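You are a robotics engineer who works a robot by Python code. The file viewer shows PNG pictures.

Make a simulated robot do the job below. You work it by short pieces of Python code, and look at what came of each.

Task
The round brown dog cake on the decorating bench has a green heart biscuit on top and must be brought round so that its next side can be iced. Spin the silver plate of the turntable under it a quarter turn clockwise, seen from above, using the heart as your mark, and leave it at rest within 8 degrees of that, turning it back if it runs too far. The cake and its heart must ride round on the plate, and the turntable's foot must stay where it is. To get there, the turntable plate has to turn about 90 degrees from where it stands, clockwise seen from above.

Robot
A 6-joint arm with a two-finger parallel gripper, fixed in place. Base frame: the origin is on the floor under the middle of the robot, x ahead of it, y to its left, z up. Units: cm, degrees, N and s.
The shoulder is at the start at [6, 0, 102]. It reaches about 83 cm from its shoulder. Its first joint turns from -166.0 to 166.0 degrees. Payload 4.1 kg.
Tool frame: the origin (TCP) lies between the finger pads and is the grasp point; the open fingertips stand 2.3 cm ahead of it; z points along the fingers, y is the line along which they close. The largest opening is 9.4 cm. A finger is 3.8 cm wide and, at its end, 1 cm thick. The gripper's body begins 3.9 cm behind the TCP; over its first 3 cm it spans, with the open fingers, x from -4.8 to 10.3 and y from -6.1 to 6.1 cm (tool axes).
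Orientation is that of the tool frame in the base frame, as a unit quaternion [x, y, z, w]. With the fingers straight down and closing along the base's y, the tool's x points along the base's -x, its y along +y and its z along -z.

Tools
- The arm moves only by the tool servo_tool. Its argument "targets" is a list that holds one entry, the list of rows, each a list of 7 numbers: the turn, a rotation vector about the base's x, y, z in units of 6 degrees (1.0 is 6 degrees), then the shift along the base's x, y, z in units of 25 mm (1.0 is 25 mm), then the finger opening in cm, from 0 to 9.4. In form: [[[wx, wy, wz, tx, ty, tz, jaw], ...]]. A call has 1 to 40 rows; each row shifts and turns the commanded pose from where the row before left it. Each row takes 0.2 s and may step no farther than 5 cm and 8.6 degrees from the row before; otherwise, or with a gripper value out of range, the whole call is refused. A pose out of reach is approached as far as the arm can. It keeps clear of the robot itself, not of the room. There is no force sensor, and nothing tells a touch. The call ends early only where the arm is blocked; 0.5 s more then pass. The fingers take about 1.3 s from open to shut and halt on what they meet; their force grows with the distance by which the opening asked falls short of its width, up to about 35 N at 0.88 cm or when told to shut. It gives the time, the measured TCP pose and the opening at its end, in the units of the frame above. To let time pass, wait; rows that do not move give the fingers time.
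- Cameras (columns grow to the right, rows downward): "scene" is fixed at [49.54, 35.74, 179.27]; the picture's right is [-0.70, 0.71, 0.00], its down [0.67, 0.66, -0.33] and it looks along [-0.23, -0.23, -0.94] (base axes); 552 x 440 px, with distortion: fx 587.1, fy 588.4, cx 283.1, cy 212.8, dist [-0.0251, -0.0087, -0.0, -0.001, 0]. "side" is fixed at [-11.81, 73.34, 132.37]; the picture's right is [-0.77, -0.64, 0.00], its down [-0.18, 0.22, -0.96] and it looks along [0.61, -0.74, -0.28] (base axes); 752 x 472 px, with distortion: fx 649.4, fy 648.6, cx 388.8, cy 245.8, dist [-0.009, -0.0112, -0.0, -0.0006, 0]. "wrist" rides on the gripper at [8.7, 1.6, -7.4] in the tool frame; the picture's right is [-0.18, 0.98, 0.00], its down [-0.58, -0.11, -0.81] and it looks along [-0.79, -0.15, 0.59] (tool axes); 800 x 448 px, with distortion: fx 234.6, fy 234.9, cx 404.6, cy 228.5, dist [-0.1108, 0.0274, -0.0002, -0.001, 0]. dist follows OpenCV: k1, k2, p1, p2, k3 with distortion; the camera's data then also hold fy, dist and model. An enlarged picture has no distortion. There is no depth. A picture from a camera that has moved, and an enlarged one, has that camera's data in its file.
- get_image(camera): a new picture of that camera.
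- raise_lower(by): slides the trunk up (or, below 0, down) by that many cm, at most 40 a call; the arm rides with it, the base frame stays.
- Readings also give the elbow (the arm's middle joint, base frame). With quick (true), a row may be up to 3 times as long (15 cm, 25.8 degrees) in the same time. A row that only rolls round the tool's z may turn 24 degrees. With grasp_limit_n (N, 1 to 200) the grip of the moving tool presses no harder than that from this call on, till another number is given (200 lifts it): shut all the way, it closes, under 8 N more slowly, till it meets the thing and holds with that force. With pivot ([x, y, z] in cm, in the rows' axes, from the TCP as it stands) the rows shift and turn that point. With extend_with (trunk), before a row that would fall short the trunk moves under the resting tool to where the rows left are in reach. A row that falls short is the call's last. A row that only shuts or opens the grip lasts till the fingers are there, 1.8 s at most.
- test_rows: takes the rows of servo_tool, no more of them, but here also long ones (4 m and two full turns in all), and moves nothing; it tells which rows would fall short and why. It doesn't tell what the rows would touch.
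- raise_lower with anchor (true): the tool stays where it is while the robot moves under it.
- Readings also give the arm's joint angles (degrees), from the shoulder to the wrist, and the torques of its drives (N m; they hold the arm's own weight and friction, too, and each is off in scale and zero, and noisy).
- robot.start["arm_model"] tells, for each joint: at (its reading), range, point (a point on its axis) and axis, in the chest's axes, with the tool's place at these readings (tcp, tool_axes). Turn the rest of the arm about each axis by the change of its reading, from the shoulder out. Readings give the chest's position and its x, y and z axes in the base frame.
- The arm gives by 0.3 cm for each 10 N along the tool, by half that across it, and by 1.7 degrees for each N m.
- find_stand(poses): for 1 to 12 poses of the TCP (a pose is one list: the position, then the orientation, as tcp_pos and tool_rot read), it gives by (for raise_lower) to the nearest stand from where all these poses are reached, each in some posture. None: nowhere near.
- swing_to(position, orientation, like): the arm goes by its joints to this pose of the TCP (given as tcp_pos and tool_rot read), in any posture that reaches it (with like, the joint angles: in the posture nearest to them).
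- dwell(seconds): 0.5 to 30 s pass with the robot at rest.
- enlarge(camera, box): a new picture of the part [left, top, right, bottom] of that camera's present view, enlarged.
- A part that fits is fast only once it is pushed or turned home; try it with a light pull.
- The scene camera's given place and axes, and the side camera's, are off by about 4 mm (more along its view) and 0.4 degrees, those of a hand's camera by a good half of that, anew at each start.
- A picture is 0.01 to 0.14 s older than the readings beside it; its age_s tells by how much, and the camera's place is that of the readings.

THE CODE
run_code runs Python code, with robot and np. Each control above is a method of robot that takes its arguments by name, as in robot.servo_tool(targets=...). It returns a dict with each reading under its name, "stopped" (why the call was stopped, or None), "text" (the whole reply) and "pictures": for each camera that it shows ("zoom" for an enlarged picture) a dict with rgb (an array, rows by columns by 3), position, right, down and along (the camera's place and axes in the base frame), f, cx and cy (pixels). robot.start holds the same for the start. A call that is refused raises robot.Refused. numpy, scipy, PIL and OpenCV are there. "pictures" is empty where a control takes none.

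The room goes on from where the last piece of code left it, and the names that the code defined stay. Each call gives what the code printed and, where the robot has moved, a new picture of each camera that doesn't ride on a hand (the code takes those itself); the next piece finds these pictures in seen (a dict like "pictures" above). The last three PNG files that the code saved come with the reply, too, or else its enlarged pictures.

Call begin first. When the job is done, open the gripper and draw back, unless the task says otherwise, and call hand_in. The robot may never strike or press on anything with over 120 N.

Request:
begin()

```text
The code runs in /workdir/runs/start0.
t: 0.0
tcp_pos: [42.97, -0.84, 120.22]
tool_rot: [0.0, 1.0, 0.0, 0.001]
finger_gap: 9.4
joint angles: [1.2, -0.3, 0.0, 88.7, 0.0, 91.7, -1.2]
joint torques: [0.9, -8.04, 0.36, -4.85, 0.13, -0.12, -0.04]
elbow: [9.44, 0.02, 133.17]
trunk travel left (down, up): [-45.0, 14.0]
chest position: [0.0, 0.06, 101.96]
chest axes: [[1.0, -0.0002, 0.0], [0.0002, 1.0, -0.0001], [0.0, 0.0001, 1.0]]
at 0 s; pictures: scene, side
```

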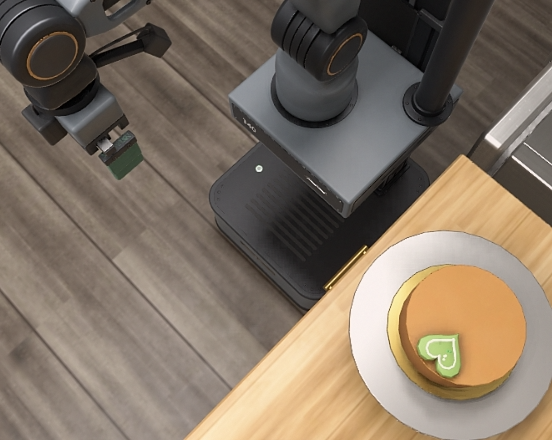

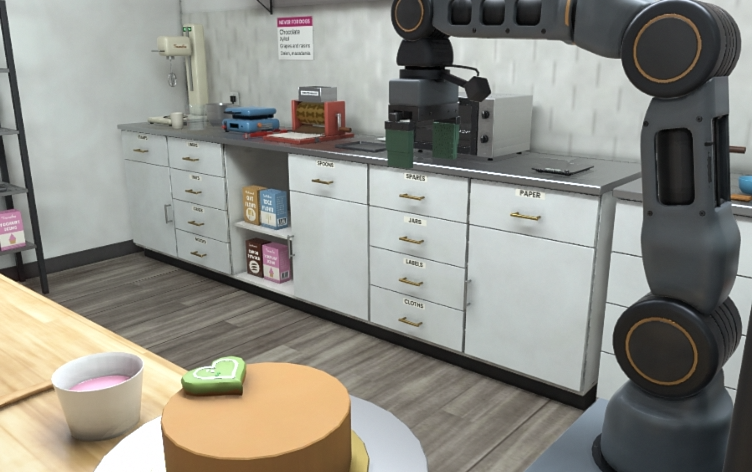

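```python
import numpy as np, json
from PIL import Image
print(robot.start.keys())
print(robot.start['arm_model'])
for k,v in robot.start['pictures'].items():
    print(k,{a:b for a,b in v.items() if a!='rgb'})
r=robot.get_image(camera='wrist')
print(r['text'])
p=r['pictures']['wrist']; print({a:b for a,b in p.items() if a!='rgb'})
Image.fromarray(p['rgb']).save('w0.png')
r=robot.enlarge(camera='scene',box=[320,200,552,440]); print({a:b for a,b in r['pictures']['zoom'].items() if a!='rgb'})
Image.fromarray(r['pictures']['zoom']['rgb']).save('z0.png'); z0=r['pictures']['zoom']
r=robot.enlarge(camera='side',box=[30,280,460,472]); z1=r['pictures']['zoom']
Image.fromarray(r['pictures']['zoom']['rgb']).save('z1.png')
```

```text
dict_keys(['stopped', 'text', 't', 'tcp_pos', 'tool_rot', 'finger_gap', 'joint angles', 'joint torques', 'elbow', 'trunk travel left (down, up)', 'chest position', 'chest axes', 'pictures', 'arm_model'])
{'at': [1.18, -0.35, 0.0, 88.66, -0.01, 91.69, -1.17], 'range': [[-164.0, 164.0], [-84.0, 118.0], [0.0, 0.0], [2.0, 147.0], [-164.0, 164.0], [-115.0, 115.0], [-172.0, 172.0]], 'point': [[6.0, -0.01, -16.08], [6.0, -0.01, 0.01], [5.94, -0.01, 9.37], [9.43, -0.08, 31.24], [20.1, -0.3, 35.18], [42.99, -0.77, 35.86], [42.99, -0.77, 28.86]], 'axis': [[0.0, 0.0001, -1.0], [0.0206, 0.9998, 0.0001], [0.0, 0.0, 0.0], [0.0206, 0.9998, 0.0001], [0.9994, -0.0206, 0.0295], [0.0206, 0.9998, 0.0], [0.0, 0.0, -1.0]], 'slides': [False, False, False, False, False, False, False], 'tcp': [42.99, -0.77, 18.16], 'tool_axes': [[-1.0, 0.0002, 0.0], [0.0002, 1.0, 0.0], [0.0, 0.0, -1.0]]}
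scene {'position': array([ 49.54,  35.74, 179.27]), 'right': array([-0.7031,  0.711 ,  0.    ]), 'down': array([ 0.6715,  0.664 , -0.329 ]), 'along': array([-0.2339, -0.2313, -0.9443]), 'f': 587.1, 'cx': 283.1, 'cy': 212.8, 'fy': 588.4, 'dist': array([-0.0251, -0.0087, -0.    , -0.001 ,  0.    ]), 'model': 'radial', 'age_s': 0.027}
wrist {'position': array([ 34.28,   0.87, 127.46]), 'right': array([ 1.831e-01,  9.831e-01, -6.000e-04]), 'down': array([ 0.5818, -0.1078,  0.8062]), 'along': array([ 0.7924, -0.148 , -0.5917]), 'f': 234.6, 'cx': 404.6, 'cy': 228.5, 'fy': 234.9, 'dist': array([-0.1108,  0.0274, -0.0002, -0.001 ,  0.    ]), 'model': 'radial', 'age_s': 0.033}
side {'position': array([-11.81,  73.34, 132.37]), 'right': array([-0.7708, -0.6371,  0.    ]), 'down': array([-0.1808,  0.2187, -0.9589]), 'along': array([ 0.6109, -0.7391, -0.2838]), 'f': 649.4, 'cx': 388.8, 'cy': 245.8, 'fy': 648.6, 'dist': array([-0.009 , -0.0112, -0.    , -0.0006,  0.    ]), 'model': 'radial', 'age_s': 0.028}
taken
{'position': array([ 34.28,   0.87, 127.46]), 'right': array([ 1.831e-01,  9.831e-01, -6.000e-04]), 'down': array([ 0.5818, -0.1078,  0.8062]), 'along': array([ 0.7924, -0.148 , -0.5917]), 'f': 234.6, 'cx': 404.6, 'cy': 228.5, 'fy': 234.9, 'dist': array([-0.1108,  0.0274, -0.0002, -0.001 ,  0.    ]), 'model': 'radial', 'age_s': 0.033}
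{'position': array([ 49.54,  35.74, 179.27]), 'right': array([-0.7031,  0.711 ,  0.    ]), 'down': array([ 0.6715,  0.664 , -0.329 ]), 'along': array([-0.2339, -0.2313, -0.9443]), 'f': 1073.8, 'cx': 25.8, 'cy': 23.5, 'age_s': 0.027}
at 0 s; pictures: w0.png, z0.png, z1.png
```

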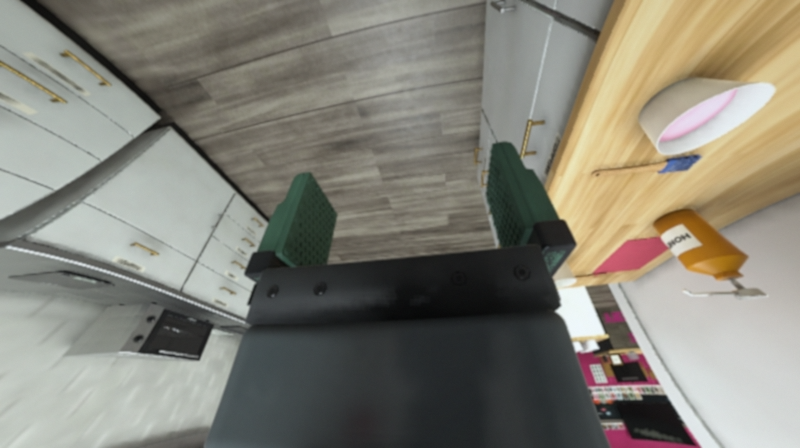

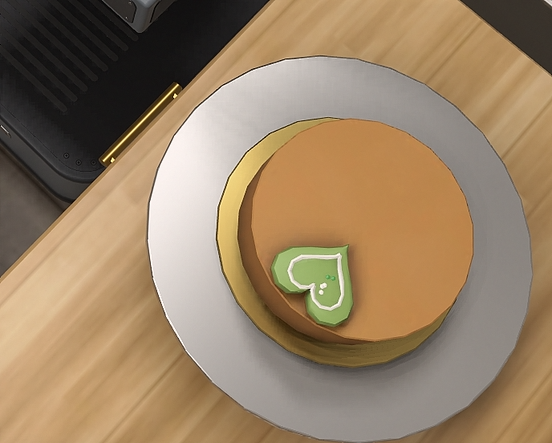

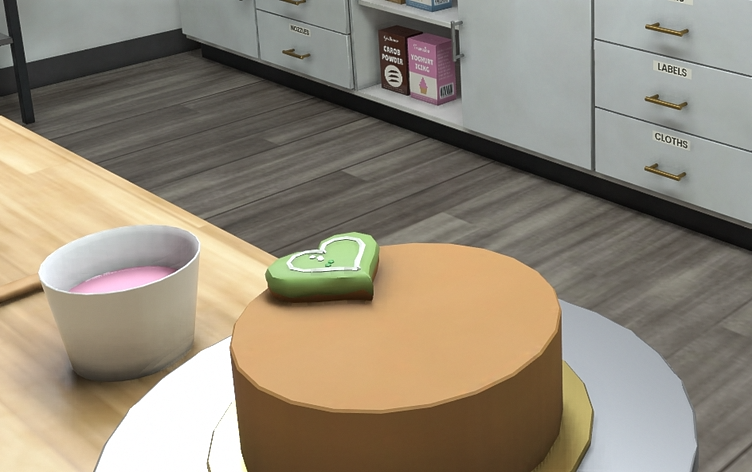

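```python
import cv2
from scipy.spatial.transform import Rotation as Rot
from scipy.optimize import least_squares
def ray(p,u,v):
    fy=p.get('fy',p['f'])
    if 'dist' in p and p['dist'] is not None:
        K=np.array([[p['f'],0,p['cx']],[0,fy,p['cy']],[0,0,1]])
        x,y=cv2.undistortPointsIter(np.array([[[u,v]]],float),K,np.array(p['dist'],float),None,None,(3,100,1e-10))[0,0]
    else:
        x=(u-p['cx'])/p['f'];y=(v-p['cy'])/fy
    d=x*p['right']+y*p['down']+p['along']
    return np.array(p['position'],float),d/np.linalg.norm(d)
def proj(p,X):
    X=np.atleast_2d(X)-p['position']
    c=np.stack([X@p['right'],X@p['down'],X@p['along']],1)
    fy=p.get('fy',p['f'])
    K=np.array([[p['f'],0,p['cx']],[0,fy,p['cy']],[0,0,1]])
    d=np.array(p['dist'],float) if 'dist' in p else np.zeros(5)
    return cv2.projectPoints(c,np.zeros(3),np.zeros(3),K,d)[0][:,0]
def tri(obs):
    A=np.zeros((3,3));b=np.zeros(3);rs=[]
    for p,u,v in obs:
        o,d=ray(p,u,v);M=np.eye(3)-np.outer(d,d);A+=M;b+=M@o;rs.append((o,M))
    X=np.linalg.solve(A,b)
    return X,[round(float(np.linalg.norm(M@(X-o))),2) for o,M in rs]
def onz(p,u,v,z):
    o,d=ray(p,u,v);return o+d*(z-o[2])/d[2]
print(tri([(z0,339,256),(z1,358,269)]))
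print(tri([(z0,309,288),(z1,322,251)]))
def fitc(P):
    P=np.array(P)[:,:2];A=np.c_[2*P,np.ones(len(P))];s=np.linalg.lstsq(A,(P**2).sum(1),rcond=None)[0]
    r=np.sqrt(s[2]+s[0]**2+s[1]**2);return s[:2].round(2),round(r,2),np.std(np.linalg.norm(P-s[:2],axis=1)).round(2)
ct0=[(252,205),(275,150),(350,118),(430,146),(472,215),(460,285),(410,333),(370,341)]
ct1=[(231,345),(250,385),(320,409),(400,409),(500,381),(561,320),(540,273),(470,247),(410,243)]
pl0=[(147,240),(165,147),(230,80),(330,56),(430,83),(500,150),(531,250),(505,350),(430,423),(350,441),(240,415),(170,330)]
pl1=[(96,468),(130,408),(190,355),(580,305),(650,345),(690,410),(696,460)]
for z in [100,102,104,106,108,110,112,114]:
    print(z,'cake',fitc([onz(z0,*q,z) for q in ct0]),fitc([onz(z1,*q,z) for q in ct1]))
for z in [94,96,98,100,102,104,106]:
    print(z,'plate',fitc([onz(z0,*q,z) for q in pl0]),fitc([onz(z1,*q,z) for q in pl1]))
```

```text
(array([ 28.62374774,  44.32830727, 106.8252993 ]), [0.05, 0.05])
(array([ 31.59720868,  44.23536866, 106.75357993]), [0.03, 0.03])
100 cake (array([23.67, 44.84]), np.float64(8.11), np.float64(0.1)) (array([33.28, 38.57]), np.float64(8.86), np.float64(0.08))
102 cake (array([24.32, 44.61]), np.float64(7.91), np.float64(0.09)) (array([30.49, 40.72]), np.float64(8.31), np.float64(0.08))
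104 cake (array([24.98, 44.38]), np.float64(7.7), np.float64(0.09)) (array([27.71, 42.87]), np.float64(7.77), np.float64(0.07))
106 cake (array([25.63, 44.15]), np.float64(7.5), np.float64(0.09)) (array([24.92, 45.02]), np.float64(7.22), np.float64(0.07))
108 cake (array([26.28, 43.92]), np.float64(7.29), np.float64(0.09)) (array([22.14, 47.17]), np.float64(6.67), np.float64(0.06))
110 cake (array([26.93, 43.69]), np.float64(7.09), np.float64(0.08)) (array([19.35, 49.31]), np.float64(6.12), np.float64(0.06))
112 cake (array([27.59, 43.46]), np.float64(6.89), np.float64(0.08)) (array([16.56, 51.46]), np.float64(5.58), np.float64(0.05))
114 cake (array([28.24, 43.23]), np.float64(6.68), np.float64(0.08)) (array([13.78, 53.61]), np.float64(5.03), np.float64(0.05))
94 plate (array([23.83, 44.74]), np.float64(15.1), np.float64(0.27)) (array([32.17, 39.51]), np.float64(16.07), np.float64(0.11))
96 plate (array([24.43, 44.52]), np.float64(14.75), np.float64(0.27)) (array([29.87, 41.27]), np.float64(15.23), np.float64(0.11))
98 plate (array([25.04, 44.31]), np.float64(14.39), np.float64(0.26)) (array([27.58, 43.04]), np.float64(14.39), np.float64(0.1))
100 plate (array([25.64, 44.1 ]), np.float64(14.04), np.float64(0.25)) (array([25.29, 44.8 ]), np.float64(13.55), np.float64(0.09))
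102 plate (array([26.24, 43.89]), np.float64(13.69), np.float64(0.25)) (array([23.  , 46.56]), np.float64(12.72), np.float64(0.09))
104 plate (array([26.85, 43.68]), np.float64(13.33), np.float64(0.24)) (array([20.71, 48.33]), np.float64(11.88), np.float64(0.08))
106 plate (array([27.45, 43.47]), np.float64(12.98), np.float64(0.23)) (array([18.41, 50.09]), np.float64(11.04), np.float64(0.08))
at 0 s; pictures: none, as the robot has not moved
```

```python
am=robot.start['arm_model']
def fk(q,chest_z=101.96):
    T=np.eye(4);pts=[]
    for i in range(7):
        ax=np.array(am['axis'][i]);p=np.array(am['point'][i])
        pts.append((T@np.r_[p,1])[:3])
        if np.linalg.norm(ax)<.5: continue
        R=Rot.from_rotvec(ax/np.linalg.norm(ax)*np.radians(q[i]-am['at'][i])).as_matrix()
        M=np.eye(4);M[:3,:3]=R;M[:3,3]=p-R@p;T=T@M
    tcp=(T@np.r_[am['tcp'],1])[:3];R=T[:3,:3]@np.array(am['tool_axes']).T
    o=np.array([0,0.06,chest_z])
    return tcp+o,R,np.array(pts)+o
lo=np.array([r[0] for r in am['range']]);hi=np.array([r[1] for r in am['range']])
idx=[0,1,3,4,5,6]
def ik(pos,R,cz,q0):
    def f(x):
        q=np.zeros(7);q[idx]=x;t,Rr,_=fk(q,cz)
        return np.r_[t-pos,20*Rot.from_matrix(Rr@R.T).as_rotvec()]
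    x0=np.clip(np.array(q0,float)[idx],lo[idx]+.1,hi[idx]-.1)
    s=least_squares(f,x0,bounds=(lo[idx],hi[idx]));q=np.zeros(7);q[idx]=s.x
    return q,np.linalg.norm(s.fun)
C=np.array([25.5,44.3]);ZP=99.3
def pose(th,r,z,up=1,yaw=0,tilt=0):
    t=np.radians(th);e=np.array([np.cos(t),np.sin(t),0]);a=t+np.radians(yaw)
    zz=-np.array([np.cos(a),np.sin(a),0])*np.cos(np.radians(tilt))+np.array([0,0,-np.sin(np.radians(tilt))])
    xx=np.cross([0,0,up],zz);xx/=np.linalg.norm(xx);yy=np.cross(zz,xx)
    return np.r_[C,z]+r*e,np.c_[xx,yy,zz]
for cz in [102,110,115.5]:
  print('chest',cz)
  for th in range(-20,-150,-15):
    P,R=pose(th,13.5,ZP,up=-1)
    best=None
    for q0 in ([-30,40,0,100,90,90,0],[-30,40,0,100,-90,90,0],[-30,40,0,100,90,-90,0],[-30,40,0,100,-90,-90,0],[-60,40,0,130,0,-60,90]):
        q,e=ik(P,R,cz,q0)
        if e<.05: print(th,q.round(0),end=' | ')
    print()
# bench edge
s0=robot.start['pictures']['scene']
for z in [86,88,90,92]:
    print(z,[onz(s0,*q,z).round(1) for q in [(187,438),(300,322),(462,155),(550,218)]])
```

```text
chest 102

-35 [-30.  48.   0.  86.  72. 107. 133.] | -35 [-30.  48.   0.  86.  72. 107. 133.] | -35 [ -30.   48.    0.   86. -108. -107.  -47.] | -35 [-30.  48.   0.  86.  72. 107. 133.] | 
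-50 [-27.  38.   0. 107.  80.  97. 125.] | -50 [-27.  38.   0. 107.  80.  97. 125.] | -50 [-27.  38.   0. 107.  80.  97. 125.] | -50 [ -27.   38.    0.  107. -100.  -97.  -55.] | -50 [-27.  38.   0. 107.  80.  97. 125.] | 
-65 [-26.  28.   0. 125.  91.  90. 117.] | -65 [-26.  28.   0. 125. -89. -90. -63.] | -65 [-26.  28.   0. 125. -89. -90. -63.] | -65 [-26.  28.   0. 125. -89. -90. -63.] | -65 [-26.  28.   0. 125.  91.  90. 117.] | 
-80 [-28.  20.   0. 141. 108.  84. 108.] | -80 [-28.  20.   0. 141. -72. -84. -72.] | -80 [-28.  20.   0. 141. -72. -84. -72.] | -80 [-28.  20.   0. 141. -72. -84. -72.] | -80 [-28.  20.   0. 141. 108.  84. 108.] | 




chest 110

-35 [-30.  58.   0.  83.  70. 105. 126.] | -35 [-30.  58.   0.  83.  70. 105. 126.] | -35 [-30.  58.   0.  83.  70. 105. 126.] | -35 [ -30.   58.    0.   83. -110. -105.  -54.] | -35 [-30.  58.   0.  83.  70. 105. 126.] | 
-50 [-27.  49.   0. 104.  79.  96. 116.] | -50 [-27.  49.   0. 104.  79.  96. 116.] | -50 [-27.  49.   0. 104.  79.  96. 116.] | -50 [ -27.   49.    0.  104. -101.  -96.  -64.] | -50 [-27.  49.   0. 104.  79.  96. 116.] | 
-65 [-26.  42.   0. 122.  91.  90. 106.] | -65 [-26.  42.   0. 122. -89. -90. -74.] | -65 [-26.  42.   0. 122. -89. -90. -74.] | -65 [-26.  42.   0. 122. -89. -90. -74.] | -65 [-26.  42.   0. 122.  91.  90. 106.] | 
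-80 [-28.  38.   0. 138. 108.  88.  95.] | -80 [-28.  38.   0. 138. -72. -88. -85.] | -80 [-28.  38.   0. 138. -72. -88. -85.] | -80 [-28.  38.   0. 138. -72. -88. -85.] | -80 [-28.  38.   0. 138. 108.  88.  95.] | 



-140 [-100.   36.    0.  144. -120.   90.   91.] | -140 [-100.   36.    0.  144.   60.  -90.  -89.] | -140 [-100.   36.    0.  144.   60.  -90.  -89.] | -140 [-100.   36.    0.  144.   60.  -90.  -89.] | 
chest 115.5

-35 [-30.  66.   0.  79.  69. 104. 122.] | -35 [-30.  66.   0.  79.  69. 104. 122.] | -35 [-30.  66.   0.  79.  69. 104. 122.] | -35 [ -30.   66.    0.   79. -111. -104.  -58.] | -35 [-30.  66.   0.  79.  69. 104. 122.] | 
-50 [-27.  58.   0. 100.  78.  95. 112.] | -50 [-27.  58.   0. 100.  78.  95. 112.] | -50 [-27.  58.   0. 100.  78.  95. 112.] | -50 [ -27.   58.    0.  100. -102.  -95.  -68.] | -50 [-27.  58.   0. 100.  78.  95. 112.] | 
-65 [-26.  52.   0. 118.  91.  90. 100.] | -65 [-26.  52.   0. 118. -89. -90. -80.] | -65 [-26.  52.   0. 118. -89. -90. -80.] | -65 [-26.  52.   0. 118. -89. -90. -80.] | -65 [-26.  52.   0. 118.  91.  90. 100.] | 
-80 [-28.  49.   0. 133. 108.  91.  88.] | -80 [-28.  49.   0. 133. -72. -91. -92.] | -80 [-28.  49.   0. 133. -72. -91. -92.] | -80 [-28.  49.   0. 133. 108.  91.  88.] | 
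-95 [-38.  50.   0. 144. 132. 100.  79.] | -95 [ -38.   50.    0.  144.  -48. -100. -101.] | -95 [ -38.   50.    0.  144.  -48. -100. -101.] | -95 [-38.  50.   0. 144. 132. 100.  79.] | 


-140 [-100.   49.    0.  139. -119.   94.   97.] | -140 [-100.   49.    0.  139.   61.  -94.  -83.] | -140 [-100.   49.    0.  139.   61.  -94.  -83.] | -140 [-100.   49.    0.  139.   61.  -94.  -83.] | 
86 [array([61.7, 27.7, 86. ]), array([37.5, 27.6, 86. ]), array([-3.1, 27.6, 86. ]), array([-4.6, 45.6, 86. ])]
88 [array([61.4, 27.8, 88. ]), array([37.8, 27.8, 88. ]), array([-2. , 27.8, 88. ]), array([-3.4, 45.4, 88. ])]
90 [array([61.2, 28. , 90. ]), array([38., 28., 90.]), array([-0.9, 28. , 90. ]), array([-2.3, 45.2, 90. ])]
92 [array([60.9, 28.2, 92. ]), array([38.3, 28.2, 92. ]), array([ 0.2, 28.2, 92. ]), array([-1.1, 45. , 92. ])]
at 0 s; pictures: none, as the robot has not moved
```

```python
w0=p
print('bowl',tri([(robot.start['pictures']['side'],98,371),(w0,708,118)]))
P,R=pose(-60,28,106,up=1)
q,e=ik(P,R,102,[-20,40,0,100,80,90,-60]);print(P,q.round(1),e)
q0=np.array(robot.start['joint angles'])
for s in np.linspace(0,1,6): print(fk(q0+(q-q0)*s)[0].round(1))
r=robot.swing_to(position=P.tolist(),orientation=Rot.from_matrix(R).as_quat().tolist(),like=q.tolist())
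print(r['text'])
def snap(cam,name):
    p=robot.get_image(camera=cam)['pictures'][cam];Image.fromarray(p['rgb']).save(name);return p
def zoom(cam,box,name):
    p=robot.enlarge(camera=cam,box=box)['pictures']['zoom'];Image.fromarray(p['rgb']).save(name);return p
w1=snap('wrist','w1.png')
```

```text
bowl (array([57.58449448, 42.1603788 , 96.56100167]), [0.45, 0.45])
[ 39.5         20.05128869 106.        ] [ -6.3  26.4   0.  111.   72.1 105.8 -49.9] 1.2195150794755196e-10
[ 43.   -0.7 120.1]
[ 42.4   4.6 114.8]
[ 41.2   9.6 111.1]
[ 40.   14.  108.8]
[ 39.4  17.5 107.2]
[ 39.5  20.1 106. ]
t: 2.1
tcp_pos: [39.47, 20.14, 105.89]
tool_rot: [-0.185, 0.682, 0.684, -0.182]
finger_gap: 9.4
joint angles: [-6.4, 26.6, 0.0, 110.9, 72.2, 105.9, -50.2]
joint torques: [0.43, -12.66, -0.15, -3.0, 0.68, 0.81, -0.1]
elbow: [23.04, 1.99, 128.3]
trunk travel left (down, up): [-45.0, 14.0]
chest position: [0.01, 0.06, 101.96]
chest axes: [[1.0, 0.0, -0.0001], [0.0, 1.0, -0.0001], [0.0001, 0.0001, 1.0]]
at 2 s; pictures: scene, side, w1.png
```

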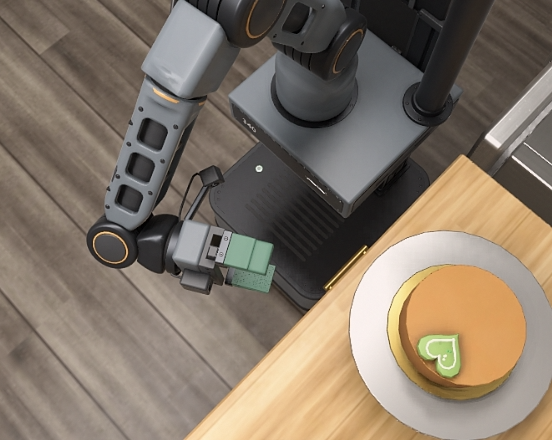

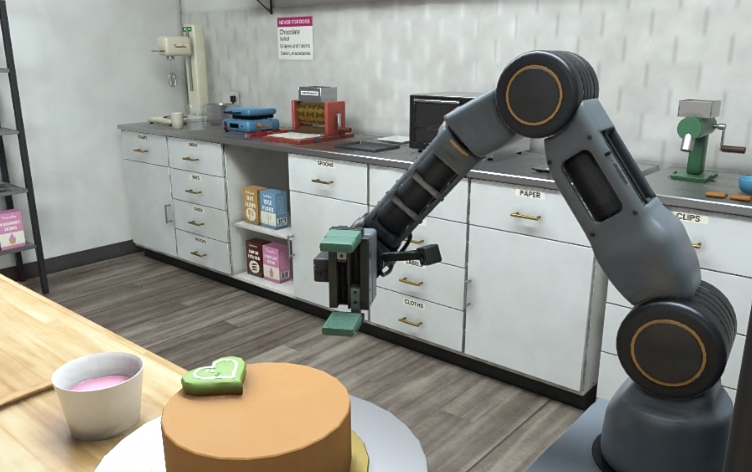

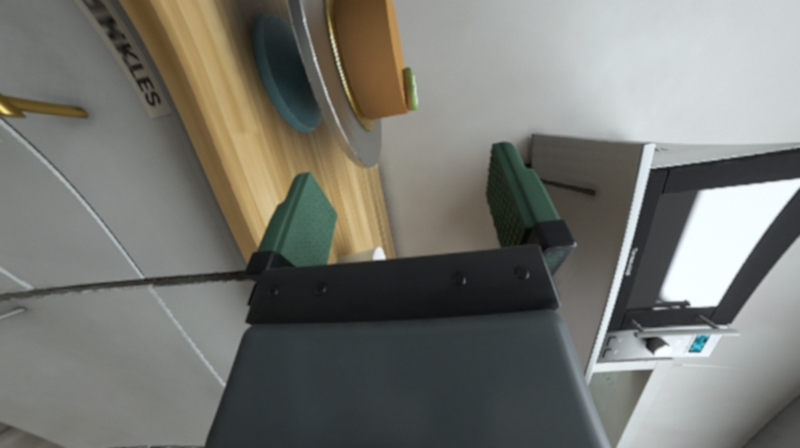

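```python
cur={'P':P.copy(),'R':R.copy(),'jaw':9.4}
last=r
def rows_to(wps,jaw=None):
    rows=[];P0,R0=cur['P'],cur['R']
    for P1,R1 in wps:
        w=np.degrees(Rot.from_matrix(R1@R0.T).as_rotvec())/6;t=(P1-P0)/2.5
        rows.append([*map(float,w),*map(float,t),float(cur['jaw'] if jaw is None else jaw)]);P0,R0=P1,R1
    return rows
def run(wps,jaw=None,**kw):
    global last
    rows=rows_to(wps,jaw)
    last=robot.servo_tool(targets=[rows],**kw)
    cur['P'],cur['R']=wps[-1][0].copy(),wps[-1][1].copy()
    if jaw is not None: cur['jaw']=jaw
    Rm=Rot.from_quat(last['tool_rot']).as_matrix()
    print('t',last['t'],'stopped',last['stopped'],'tcp',last['tcp_pos'],'err',(np.array(last['tcp_pos'])-cur['P']).round(2),np.degrees(Rot.from_matrix(Rm@cur['R'].T).as_rotvec()).round(2),'gap',last['finger_gap'],'\n q',last['joint angles'],'tq',last['joint torques'])
    return last
def line(P1,R1,step=1.5,astep=4):
    P0,R0=cur['P'],cur['R'];rv=Rot.from_matrix(R1@R0.T).as_rotvec()
    n=int(max(1,np.ceil(np.linalg.norm(P1-P0)/step),np.ceil(np.degrees(np.linalg.norm(rv))/astep)))
    return [(P0+(P1-P0)*s,Rot.from_rotvec(rv*s).as_matrix()@R0) for s in np.arange(1,n+1)/n]
w1z=zoom('wrist',[220,0,460,180],'w1z.png')
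P,R=pose(-45,27,101,up=1)
P=np.array([31.0,19.0,101.0])
print(ik(P,R,102,last['joint angles']))
print(robot.test_rows(targets=[rows_to(line(P,R))])['text'])
```

```text
(array([ -9.73038078,  27.49635971,   0.        , 121.54092584,
        58.75848729, 107.2785737 , -63.89917097]), np.float64(4.036119039550853e-12))
every row is in reach
at 2 s; pictures: scene, side, w1z.png
```

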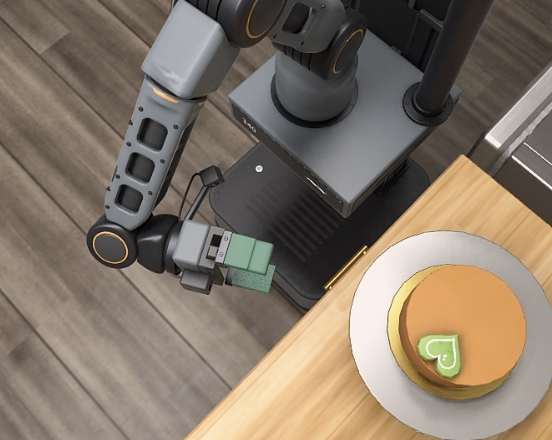

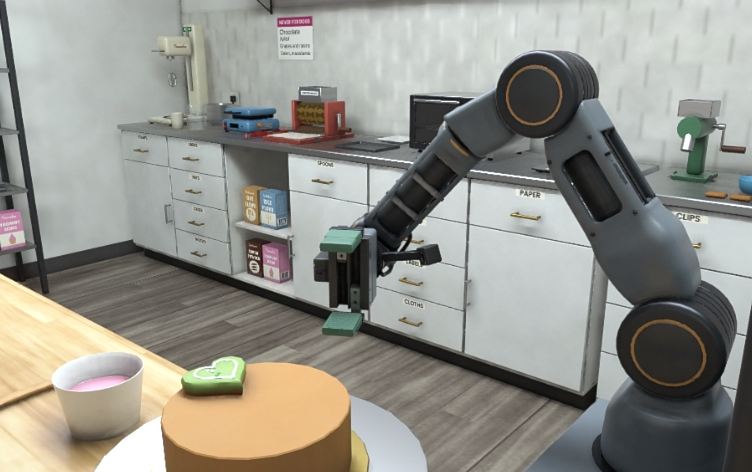

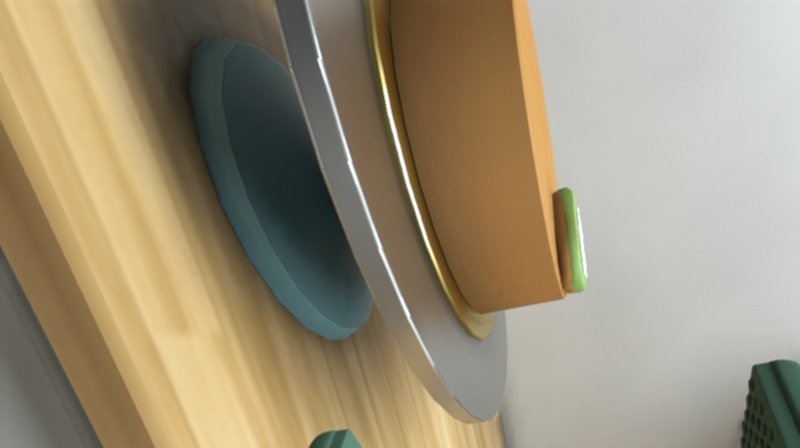

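```python
P=np.array([30.0,22.0,101.0])
run(line(P,R))
w2=snap('wrist','w2.png')
w2z=zoom('wrist',[240,0,560,290],'w2z.png')
print({a:b for a,b in w2z.items() if a!='rgb'})
```

```text
t 4.2 stopped None tcp [30.05, 22.14, 101.09] err [0.05 0.14 0.09] [-0.04 -0.11 -0.03] gap 9.4 
 q [-14.7, 27.0, 0.0, 122.2, 63.3, 105.0, -62.8] tq [0.81, -10.71, -0.22, -2.25, 0.49, 0.86, 0.06]
{'position': array([ 29.1 ,  10.76, 102.76]), 'right': array([0.1288, 0.13  , 0.9832]), 'down': array([ 0.9813, -0.1594, -0.1075]), 'along': array([ 0.1427,  0.9786, -0.1482]), 'f': 326.4, 'cx': 406.1, 'cy': 357.1, 'age_s': 0.033}
at 4 s; pictures: scene, side, w2.png, w2z.png
```

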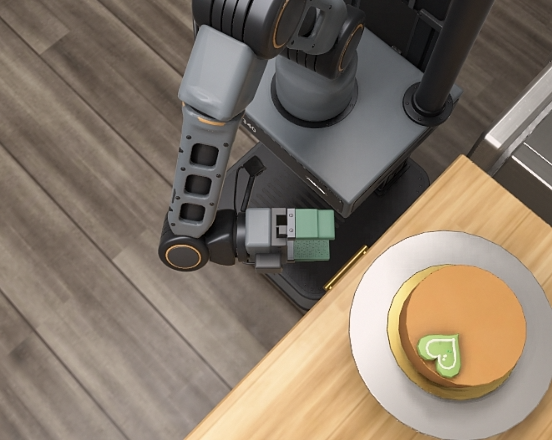

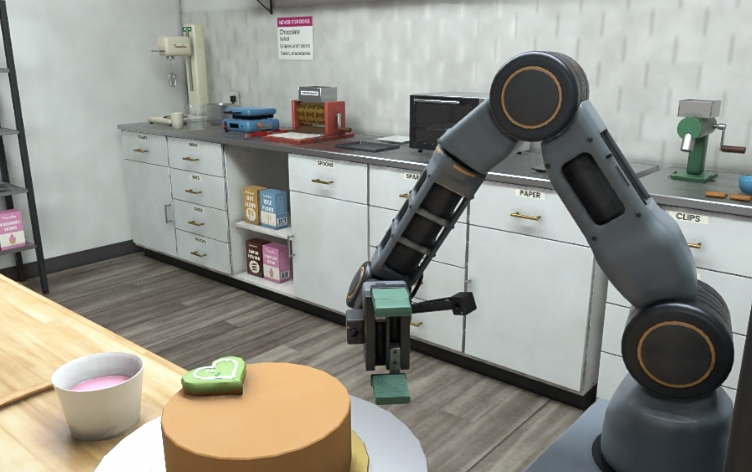

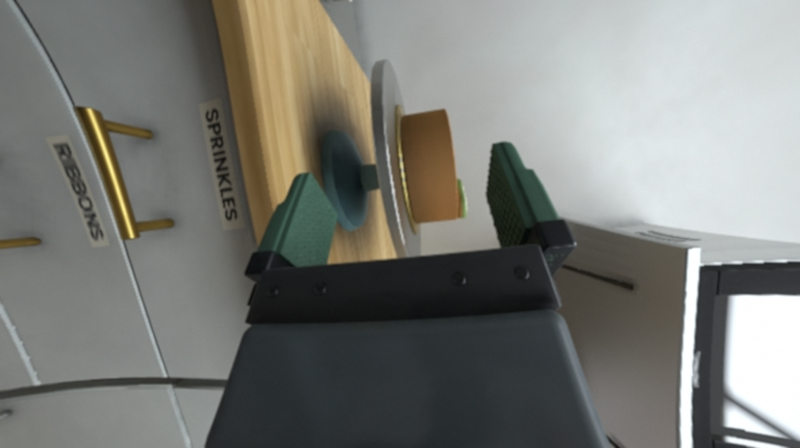

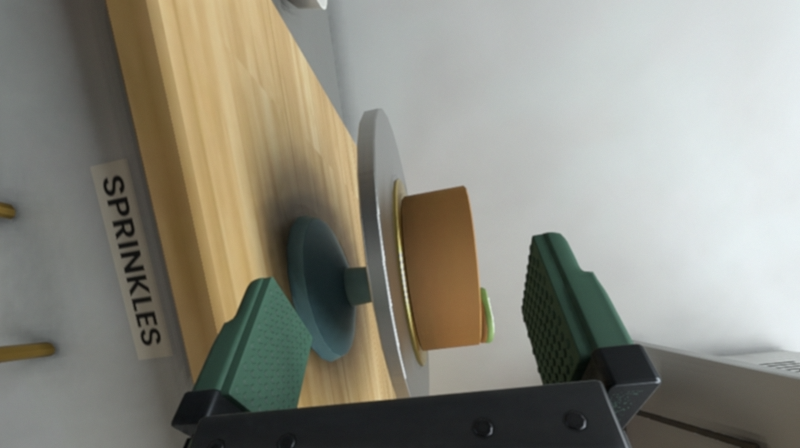

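```python
w2a=zoom('wrist',[310,50,470,150],'w2a.png')
w2b=zoom('wrist',[310,140,470,240],'w2b.png')
s1=zoom('scene',[335,222,552,440],'s1.png')
for k in (w2a,w2b,s1): print(k['rgb'].shape,k['f'],k['cx'],k['cy'])
```

```text
(448, 800, 3) 929.0 462.4 762.3
(448, 800, 3) 1020.6 466.4 397.2
(443, 552, 3) 1181.5 -27.0 -18.6
at 4 s; pictures: w2a.png, w2b.png, s1.png
```

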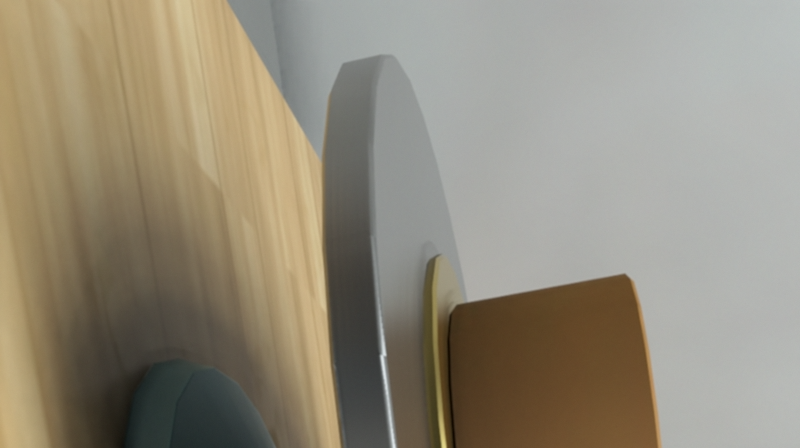

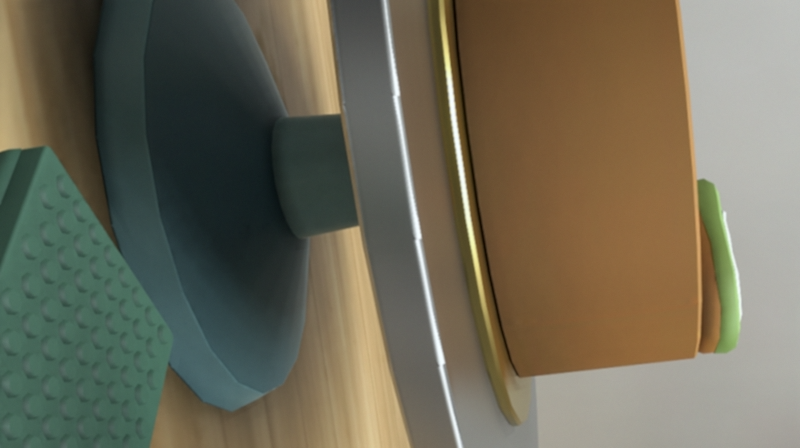

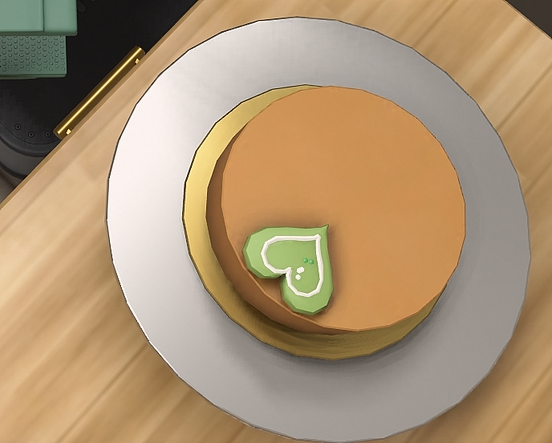

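```python
def circ(c,r,z,n=720):
    a=np.linspace(0,2*np.pi,n);return np.c_[c[0]+r*np.cos(a),c[1]+r*np.sin(a),np.full(n,z)]
def dist_to(p,c,r,z,pts):
    X=circ(c,r,z,1440);ok=((X-p['position'])@p['along'])>3
    U=proj(p,X[ok]);D=np.linalg.norm(X[ok]-p['position'],axis=1);out=[]
    for q in pts:
        i=np.argmin(np.linalg.norm(U-q,axis=1));i=min(max(i,1),len(U)-2)
        t=U[i+1]-U[i-1];t/=np.linalg.norm(t);d=np.array(q)-U[i]
        out.append((t[0]*d[1]-t[1]*d[0])*D[i]/p['f'])
    return np.array(out)
top=[(s1,[(107,215),(125,127),(297,17),(406,42),(490,118),(528,230),(505,340),(430,418),(340,441),(215,408),(135,315)]),
     (z1,pl1),
     (w2a,[(385,55),(373,140),(374,237),(383,354),(392,440),(430,140),(455,245)]),
     (w2b,[(396,96),(418,238),(441,365),(458,440)]),
     (w1z,[(320,60),(350,163),(380,250),(408,317),(432,362),(492,417),(507,350)])]
bot=[(w2a,[(345,62),(324,180),(328,300),(339,440)]),(w2b,[(331,20),(344,120),(365,260),(405,440)]),(w1z,[(277,10),(315,150),(372,295),(420,380)])]
def f(x):
    return np.concatenate([dist_to(p,x[:2],x[2],x[3],q) for p,q in top]+[dist_to(p,x[:2],x[2],x[4],q) for p,q in bot])
s=least_squares(f,[25.5,44.3,14,99.7,98.7],diff_step=1e-4);print(s.x.round(2),s.fun.round(2))
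X=s.x
def overlay(p,curves,name):
    im=p['rgb'].copy()
    for Cv,col in curves:
        Cv=Cv[((Cv-p['position'])@p['along'])>3]
        for u in proj(p,Cv):
            if 0<=u[0]<im.shape[1]-1 and 0<=u[1]<im.shape[0]-1: im[int(round(u[1])),int(round(u[0]))]=col
    Image.fromarray(im).save(name)
cv=[(circ(X[:2],X[2],X[3]),(255,0,0)),(circ(X[:2],X[2],X[4]),(0,0,255)),(circ(X[:2],7.8,90),(255,255,0))]
overlay(s1,cv[:1],'o1.png');overlay(w2z,cv,'o2.png');overlay(w1z,cv,'o3.png')
```

```text
[25.66 44.35 14.01 99.23 98.14] [-0.09 -0.03  0.27  0.55  0.52  0.2  -0.12 -0.2  -0.26 -0.01 -0.25 -0.11
  0.14  0.3   0.07 -0.09 -0.44 -0.34 -0.35 -0.12 -0.04 -0.01  0.01 -0.17
 -0.16  0.02  0.03  0.06  0.07  0.08  0.13  0.19  0.22  0.2   0.24 -0.04
 -0.45 -0.11 -0.06  0.03 -0.03 -0.01  0.07  0.14 -0.08  0.13  0.2   0.21]
at 4 s; pictures: o1.png, o2.png, o3.png
```

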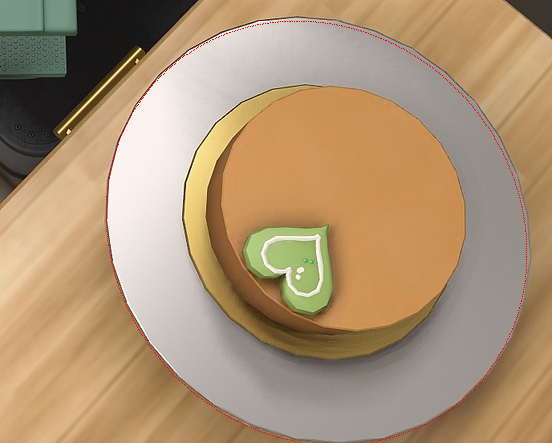

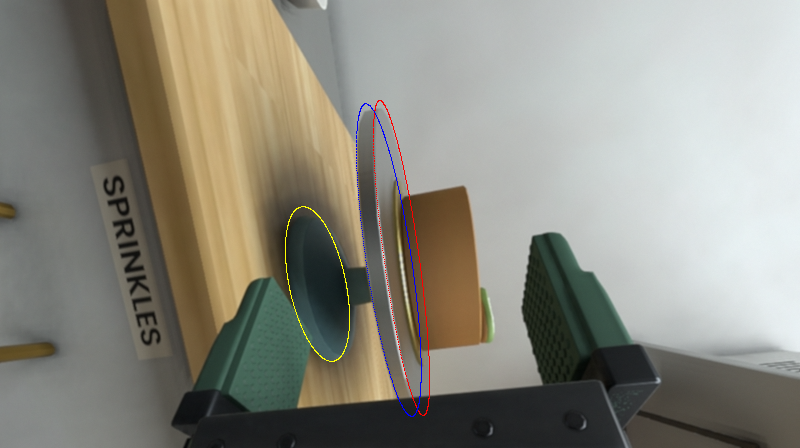

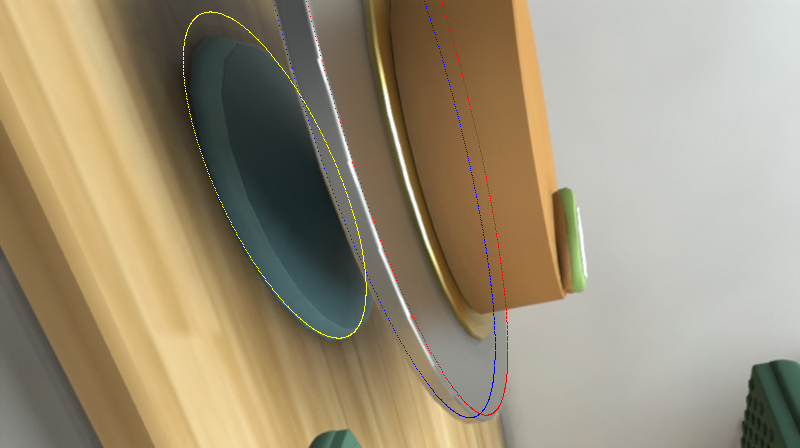

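```python
def ony(p,u,v,y):
    o,d=ray(p,u,v);return o+d*(y-o[1])/d[1]
print([ony(w2z,*q,28).round(1) for q in [(147,5),(178,160),(216,320)]],[ony(w1z,*q,28).round(1) for q in [(2,165),(160,440)]])
C=np.array([26.0,44.4]);ZP=98.7
for th in (-80,-35):
  for rr in (19,13.2):
    P,R=pose(th,rr,ZP,up=1);q,e=ik(P,R,102,last['joint angles']);print(th,rr,q.round(0),round(e,3),fk(q)[2][5].round(1))
```

```text
[array([12.3, 28. , 89.4]), array([19.6, 28. , 89.3]), array([28.3, 28. , 89.5])] [array([27.7, 28. , 88.6]), array([36.9, 28. , 89.6])]
-80 19 [-17.  21.   0. 143.  97.  88. -73.] 0.0 [32.4  8.3 98.7]
-80 13.2 [-29.  22.   0. 140. 108.  84. -73.] 0.0 [31.4 14.  98.7]
-35 19 [-25.  53.   0.  77.  69. 112. -44.] 0.0 [56.1 23.3 98.7]
-35 13.2 [-30.  49.   0.  85.  72. 107. -47.] 0.0 [51.3 26.7 98.7]
at 4 s; pictures: none, as the robot has not moved
```

```python
def arc(th0,th1,r,z,step=3,ease=False):
    n=int(np.ceil(abs(th1-th0)/step));s=np.arange(1,n+1)/n
    if ease: s=(1-np.cos(np.pi*s))/2
    return [pose(th0+(th1-th0)*k,r,z,up=1) for k in s]
run(line(*pose(-80,21,ZP,up=1)))
run(line(*pose(-80,18.5,ZP,up=1),step=1))
ha=snap('wrist','ha.png');haz=zoom('wrist',[280,0,560,260],'haz.png');ra=last
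sa=zoom('scene',[280,220,440,380],'sa.png')
```

```text
t 6.4 stopped None tcp [29.69, 23.78, 98.58] err [ 0.04  0.06 -0.12] [ 0.09 -0.07 -0.02] gap 9.4 
 q [-13.2, 20.7, 0.0, 142.9, 93.1, 89.2, -73.5] tq [0.57, -8.59, -0.16, -2.19, 0.34, 0.91, -0.02]
t 7.2 stopped None tcp [28.96, 26.06, 98.82] err [-0.25 -0.12  0.12] [0.08 0.01 0.06] gap 9.4 
 q [-18.4, 20.7, 0.0, 142.5, 98.0, 87.7, -73.4] tq [0.75, -8.42, 0.08, -1.76, 0.39, 0.88, -0.04]
at 7 s; pictures: scene, side, ha.png, haz.png, sa.png
```

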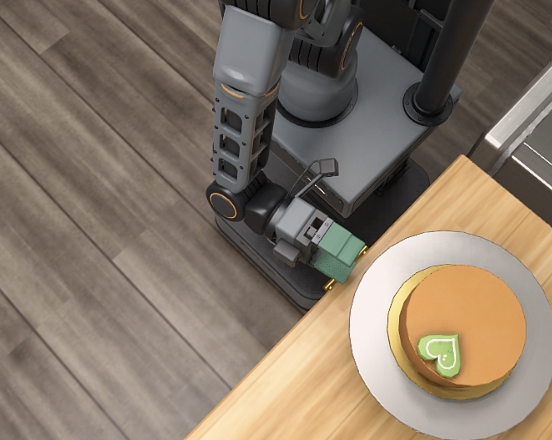

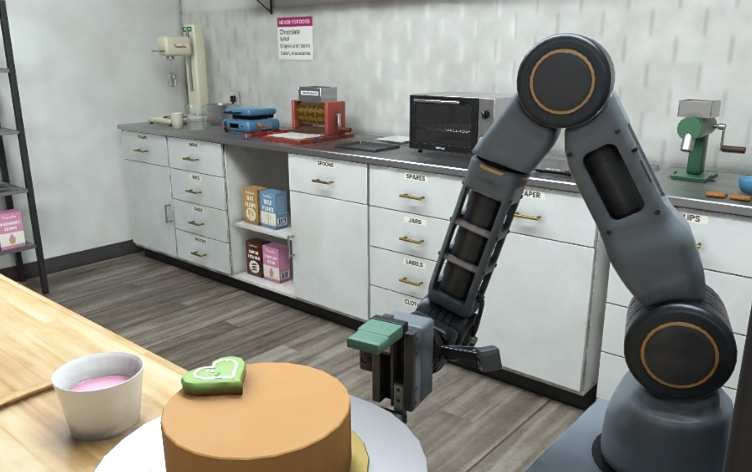

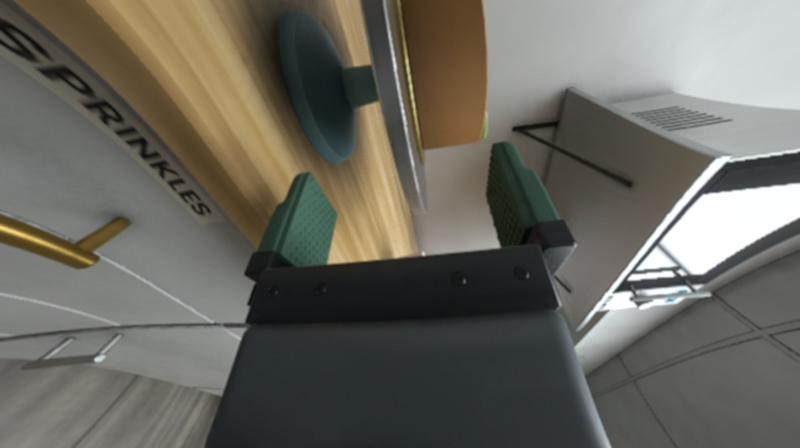

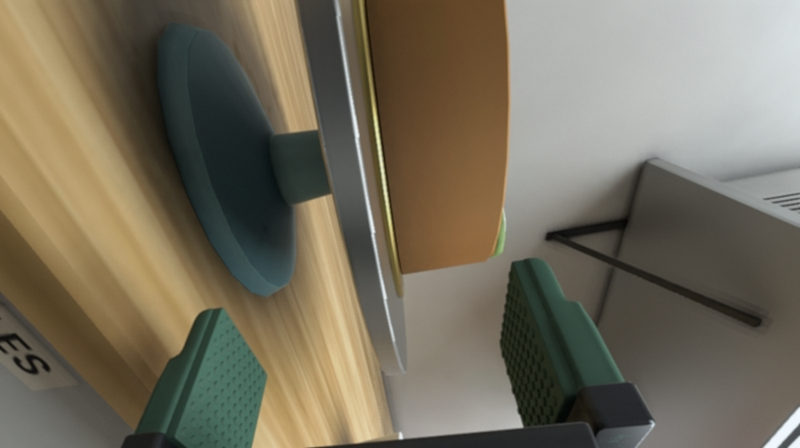

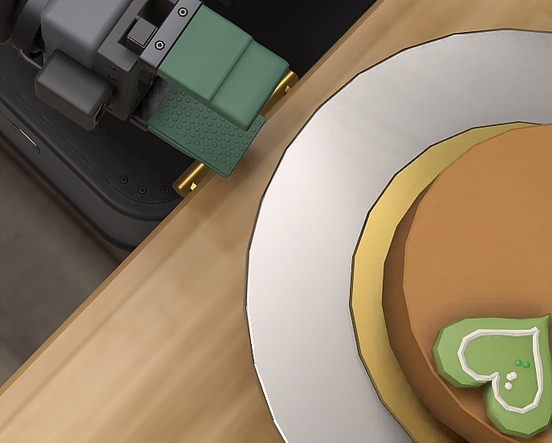

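```python
run(arc(-80,-36,18.5,ZP,step=2.5,ease=True))
hb=snap('wrist','hb.png');hbz=zoom('wrist',[280,0,560,260],'hbz.png');rb=last
sb=zoom('scene',[230,280,390,440],'sb.png')
```

```text
t 11.3 stopped None tcp [40.95, 33.47, 98.67] err [-0.02 -0.06 -0.03] [-0.22  0.07 -0.  ] gap 9.4 
 q [-25.1, 52.0, 0.0, 79.5, 69.8, 111.2, -45.1] tq [0.36, -16.72, 0.09, -3.84, 0.74, 0.56, -0.04]
at 11 s; pictures: scene, side, hb.png, hbz.png, sb.png
```

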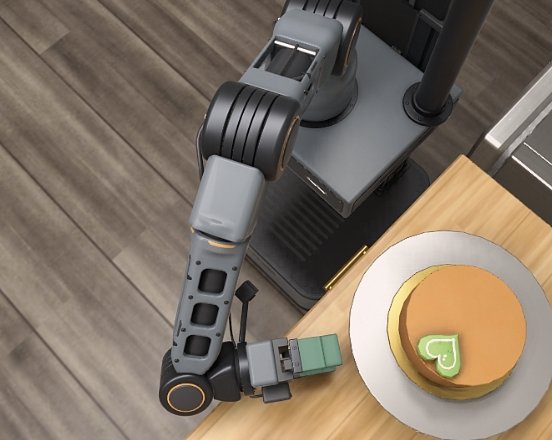

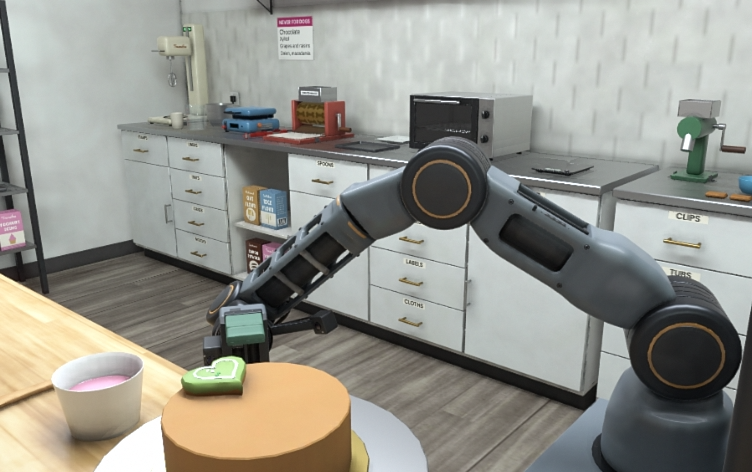

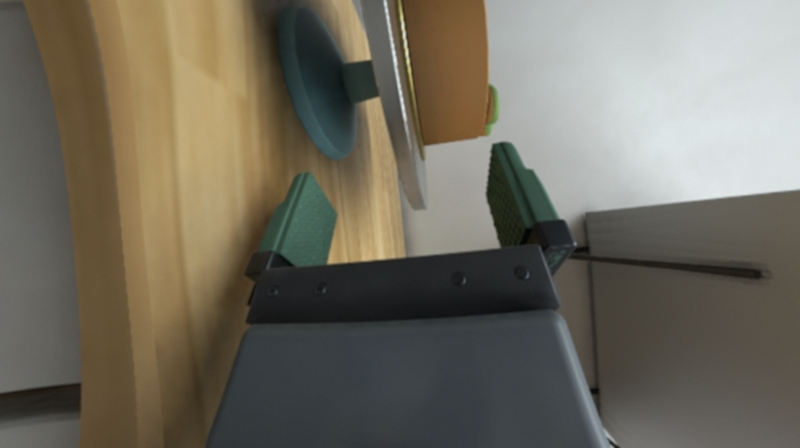

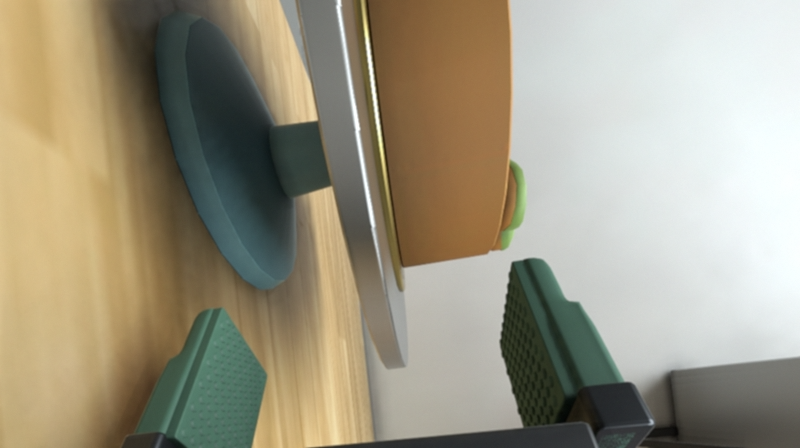

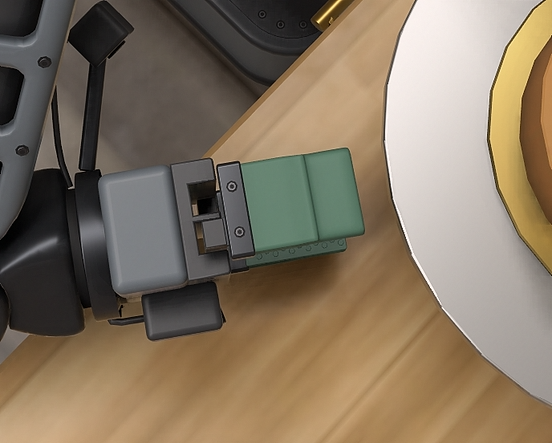

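```python
def tang(p,u,v,c):
    o,d=ray(p,u,v);d2=d[:2]/np.linalg.norm(d[:2]);w=c-o[:2];return d2[0]*w[1]-d2[1]*w[0]
st=[(haz,(310,131),(322,195.5)),(hbz,(310,122.5),(322,188)),(w2b,(330,114.5),(345,228))]
ft=[(haz,(177,24),(265,295)),(hbz,(178,13),(265,289))]
def f(x):
    o=[]
    for p,a,b in st: o+= [tang(p,*a,x[:2])+x[2],tang(p,*b,x[:2])-x[2]]
    for p,a,b in ft: o+= [tang(p,*a,x[:2])+x[3],tang(p,*b,x[:2])-x[3]]
    return o
s=least_squares(f,[26,44.4,1.7,7]);print(s.x.round(2),s.fun.round(2))
c=s.x[:2]
print('plate r',tang(haz,397,374,c),tang(hbz,397,368,c),tang(w2a,370,56,c))
print('cake r',tang(haz,440,269,c),tang(hbz,440,261,c),tang(w2a,540,289,c),tang(w2b,600,367,c))
# rim heights
def oncyl(p,u,v,c,r):
    o,d=ray(p,u,v);w=o[:2]-c;a=d[:2]@d[:2];b=2*w@d[:2];cc=w@w-r*r
    t=(-b-np.sqrt(b*b-4*a*cc))/(2*a);return o+t*d
for p,qs in [(haz,[(357,135),(371,224),(318,130),(340,240)]),(hbz,[(359,130),(372,222),(318,122),(340,230)])]:
    print([oncyl(p,*q,c,13.9).round(2) for q in qs])
# finger tips in the wrist picture
for r_,p in [(rb,hbz)]:
    Rm=Rot.from_quat(r_['tool_rot']).as_matrix();T=np.array(r_['tcp_pos'])
    print(proj(p,[T+Rm@np.array(v) for v in [(1.9,4.7,2.3),(1.9,5.7,2.3),(-1.9,4.7,2.3),(1.9,-4.7,2.3),(1.9,-5.7,2.3),(-1.9,-4.7,2.3)]]).round(0))
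```

```text
[26.27 44.02  1.75  7.22] [ 0.09  0.04  0.08 -0.01 -0.24 -0.11  0.04  0.09  0.06  0.01]
plate r 13.776804124950404 13.660756263830216 -13.93916980261693
cake r 7.446966455598451 7.294139652866611 -7.546298610677001 7.109907966773003
[array([23.55, 30.38, 99.21]), array([25.97, 30.12, 99.18]), array([23.24, 30.45, 98.1 ]), array([26.3 , 30.12, 98.04])]
[array([34.03, 32.49, 99.26]), array([35.95, 34.04, 99.18]), array([33.7 , 32.27, 98.14]), array([35.99, 34.08, 98.08])]
[[518. 252.]
 [554. 247.]
 [504. 344.]
 [220. 301.]
 [192. 305.]
 [268. 374.]]
at 11 s; pictures: none, as the robot has not moved
```

```python
C=np.array([26.2,44.1]);ZP=98.65;RG=13.3
ref=zoom('scene',[335,222,552,440],'ref.png')
refh=zoom('scene',[400,315,480,395],'refh.png')
run(line(*pose(-36,18,ZP,up=1))+[pose(-36,18,ZP,up=1)]*4,jaw=4.0)
run(line(*pose(-36,RG,ZP,up=1),step=0.7)+[pose(-36,RG,ZP,up=1)])
g0=zoom('wrist',[280,40,560,280],'g0.png')
```

```text
t 12.4 stopped None tcp [40.79, 33.48, 98.68] err [ 0.03 -0.04  0.03] [-0.22  0.07 -0.  ] gap 3.98 
 q [-25.1, 51.7, 0.0, 80.1, 69.7, 111.0, -45.5] tq [0.66, -17.04, 0.1, -3.72, 0.65, 0.65, 0.0]
t 14.3 stopped None tcp [37.03, 36.24, 98.57] err [ 0.07 -0.04 -0.08] [-0.22  0.07 -0.  ] gap 3.98 
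 q [-29.7, 48.6, 0.0, 86.5, 72.1, 106.8, -47.6] tq [0.72, -17.28, -0.07, -3.6, 0.6, 0.69, -0.07]
at 14 s; pictures: scene, side, ref.png, refh.png, g0.png
```

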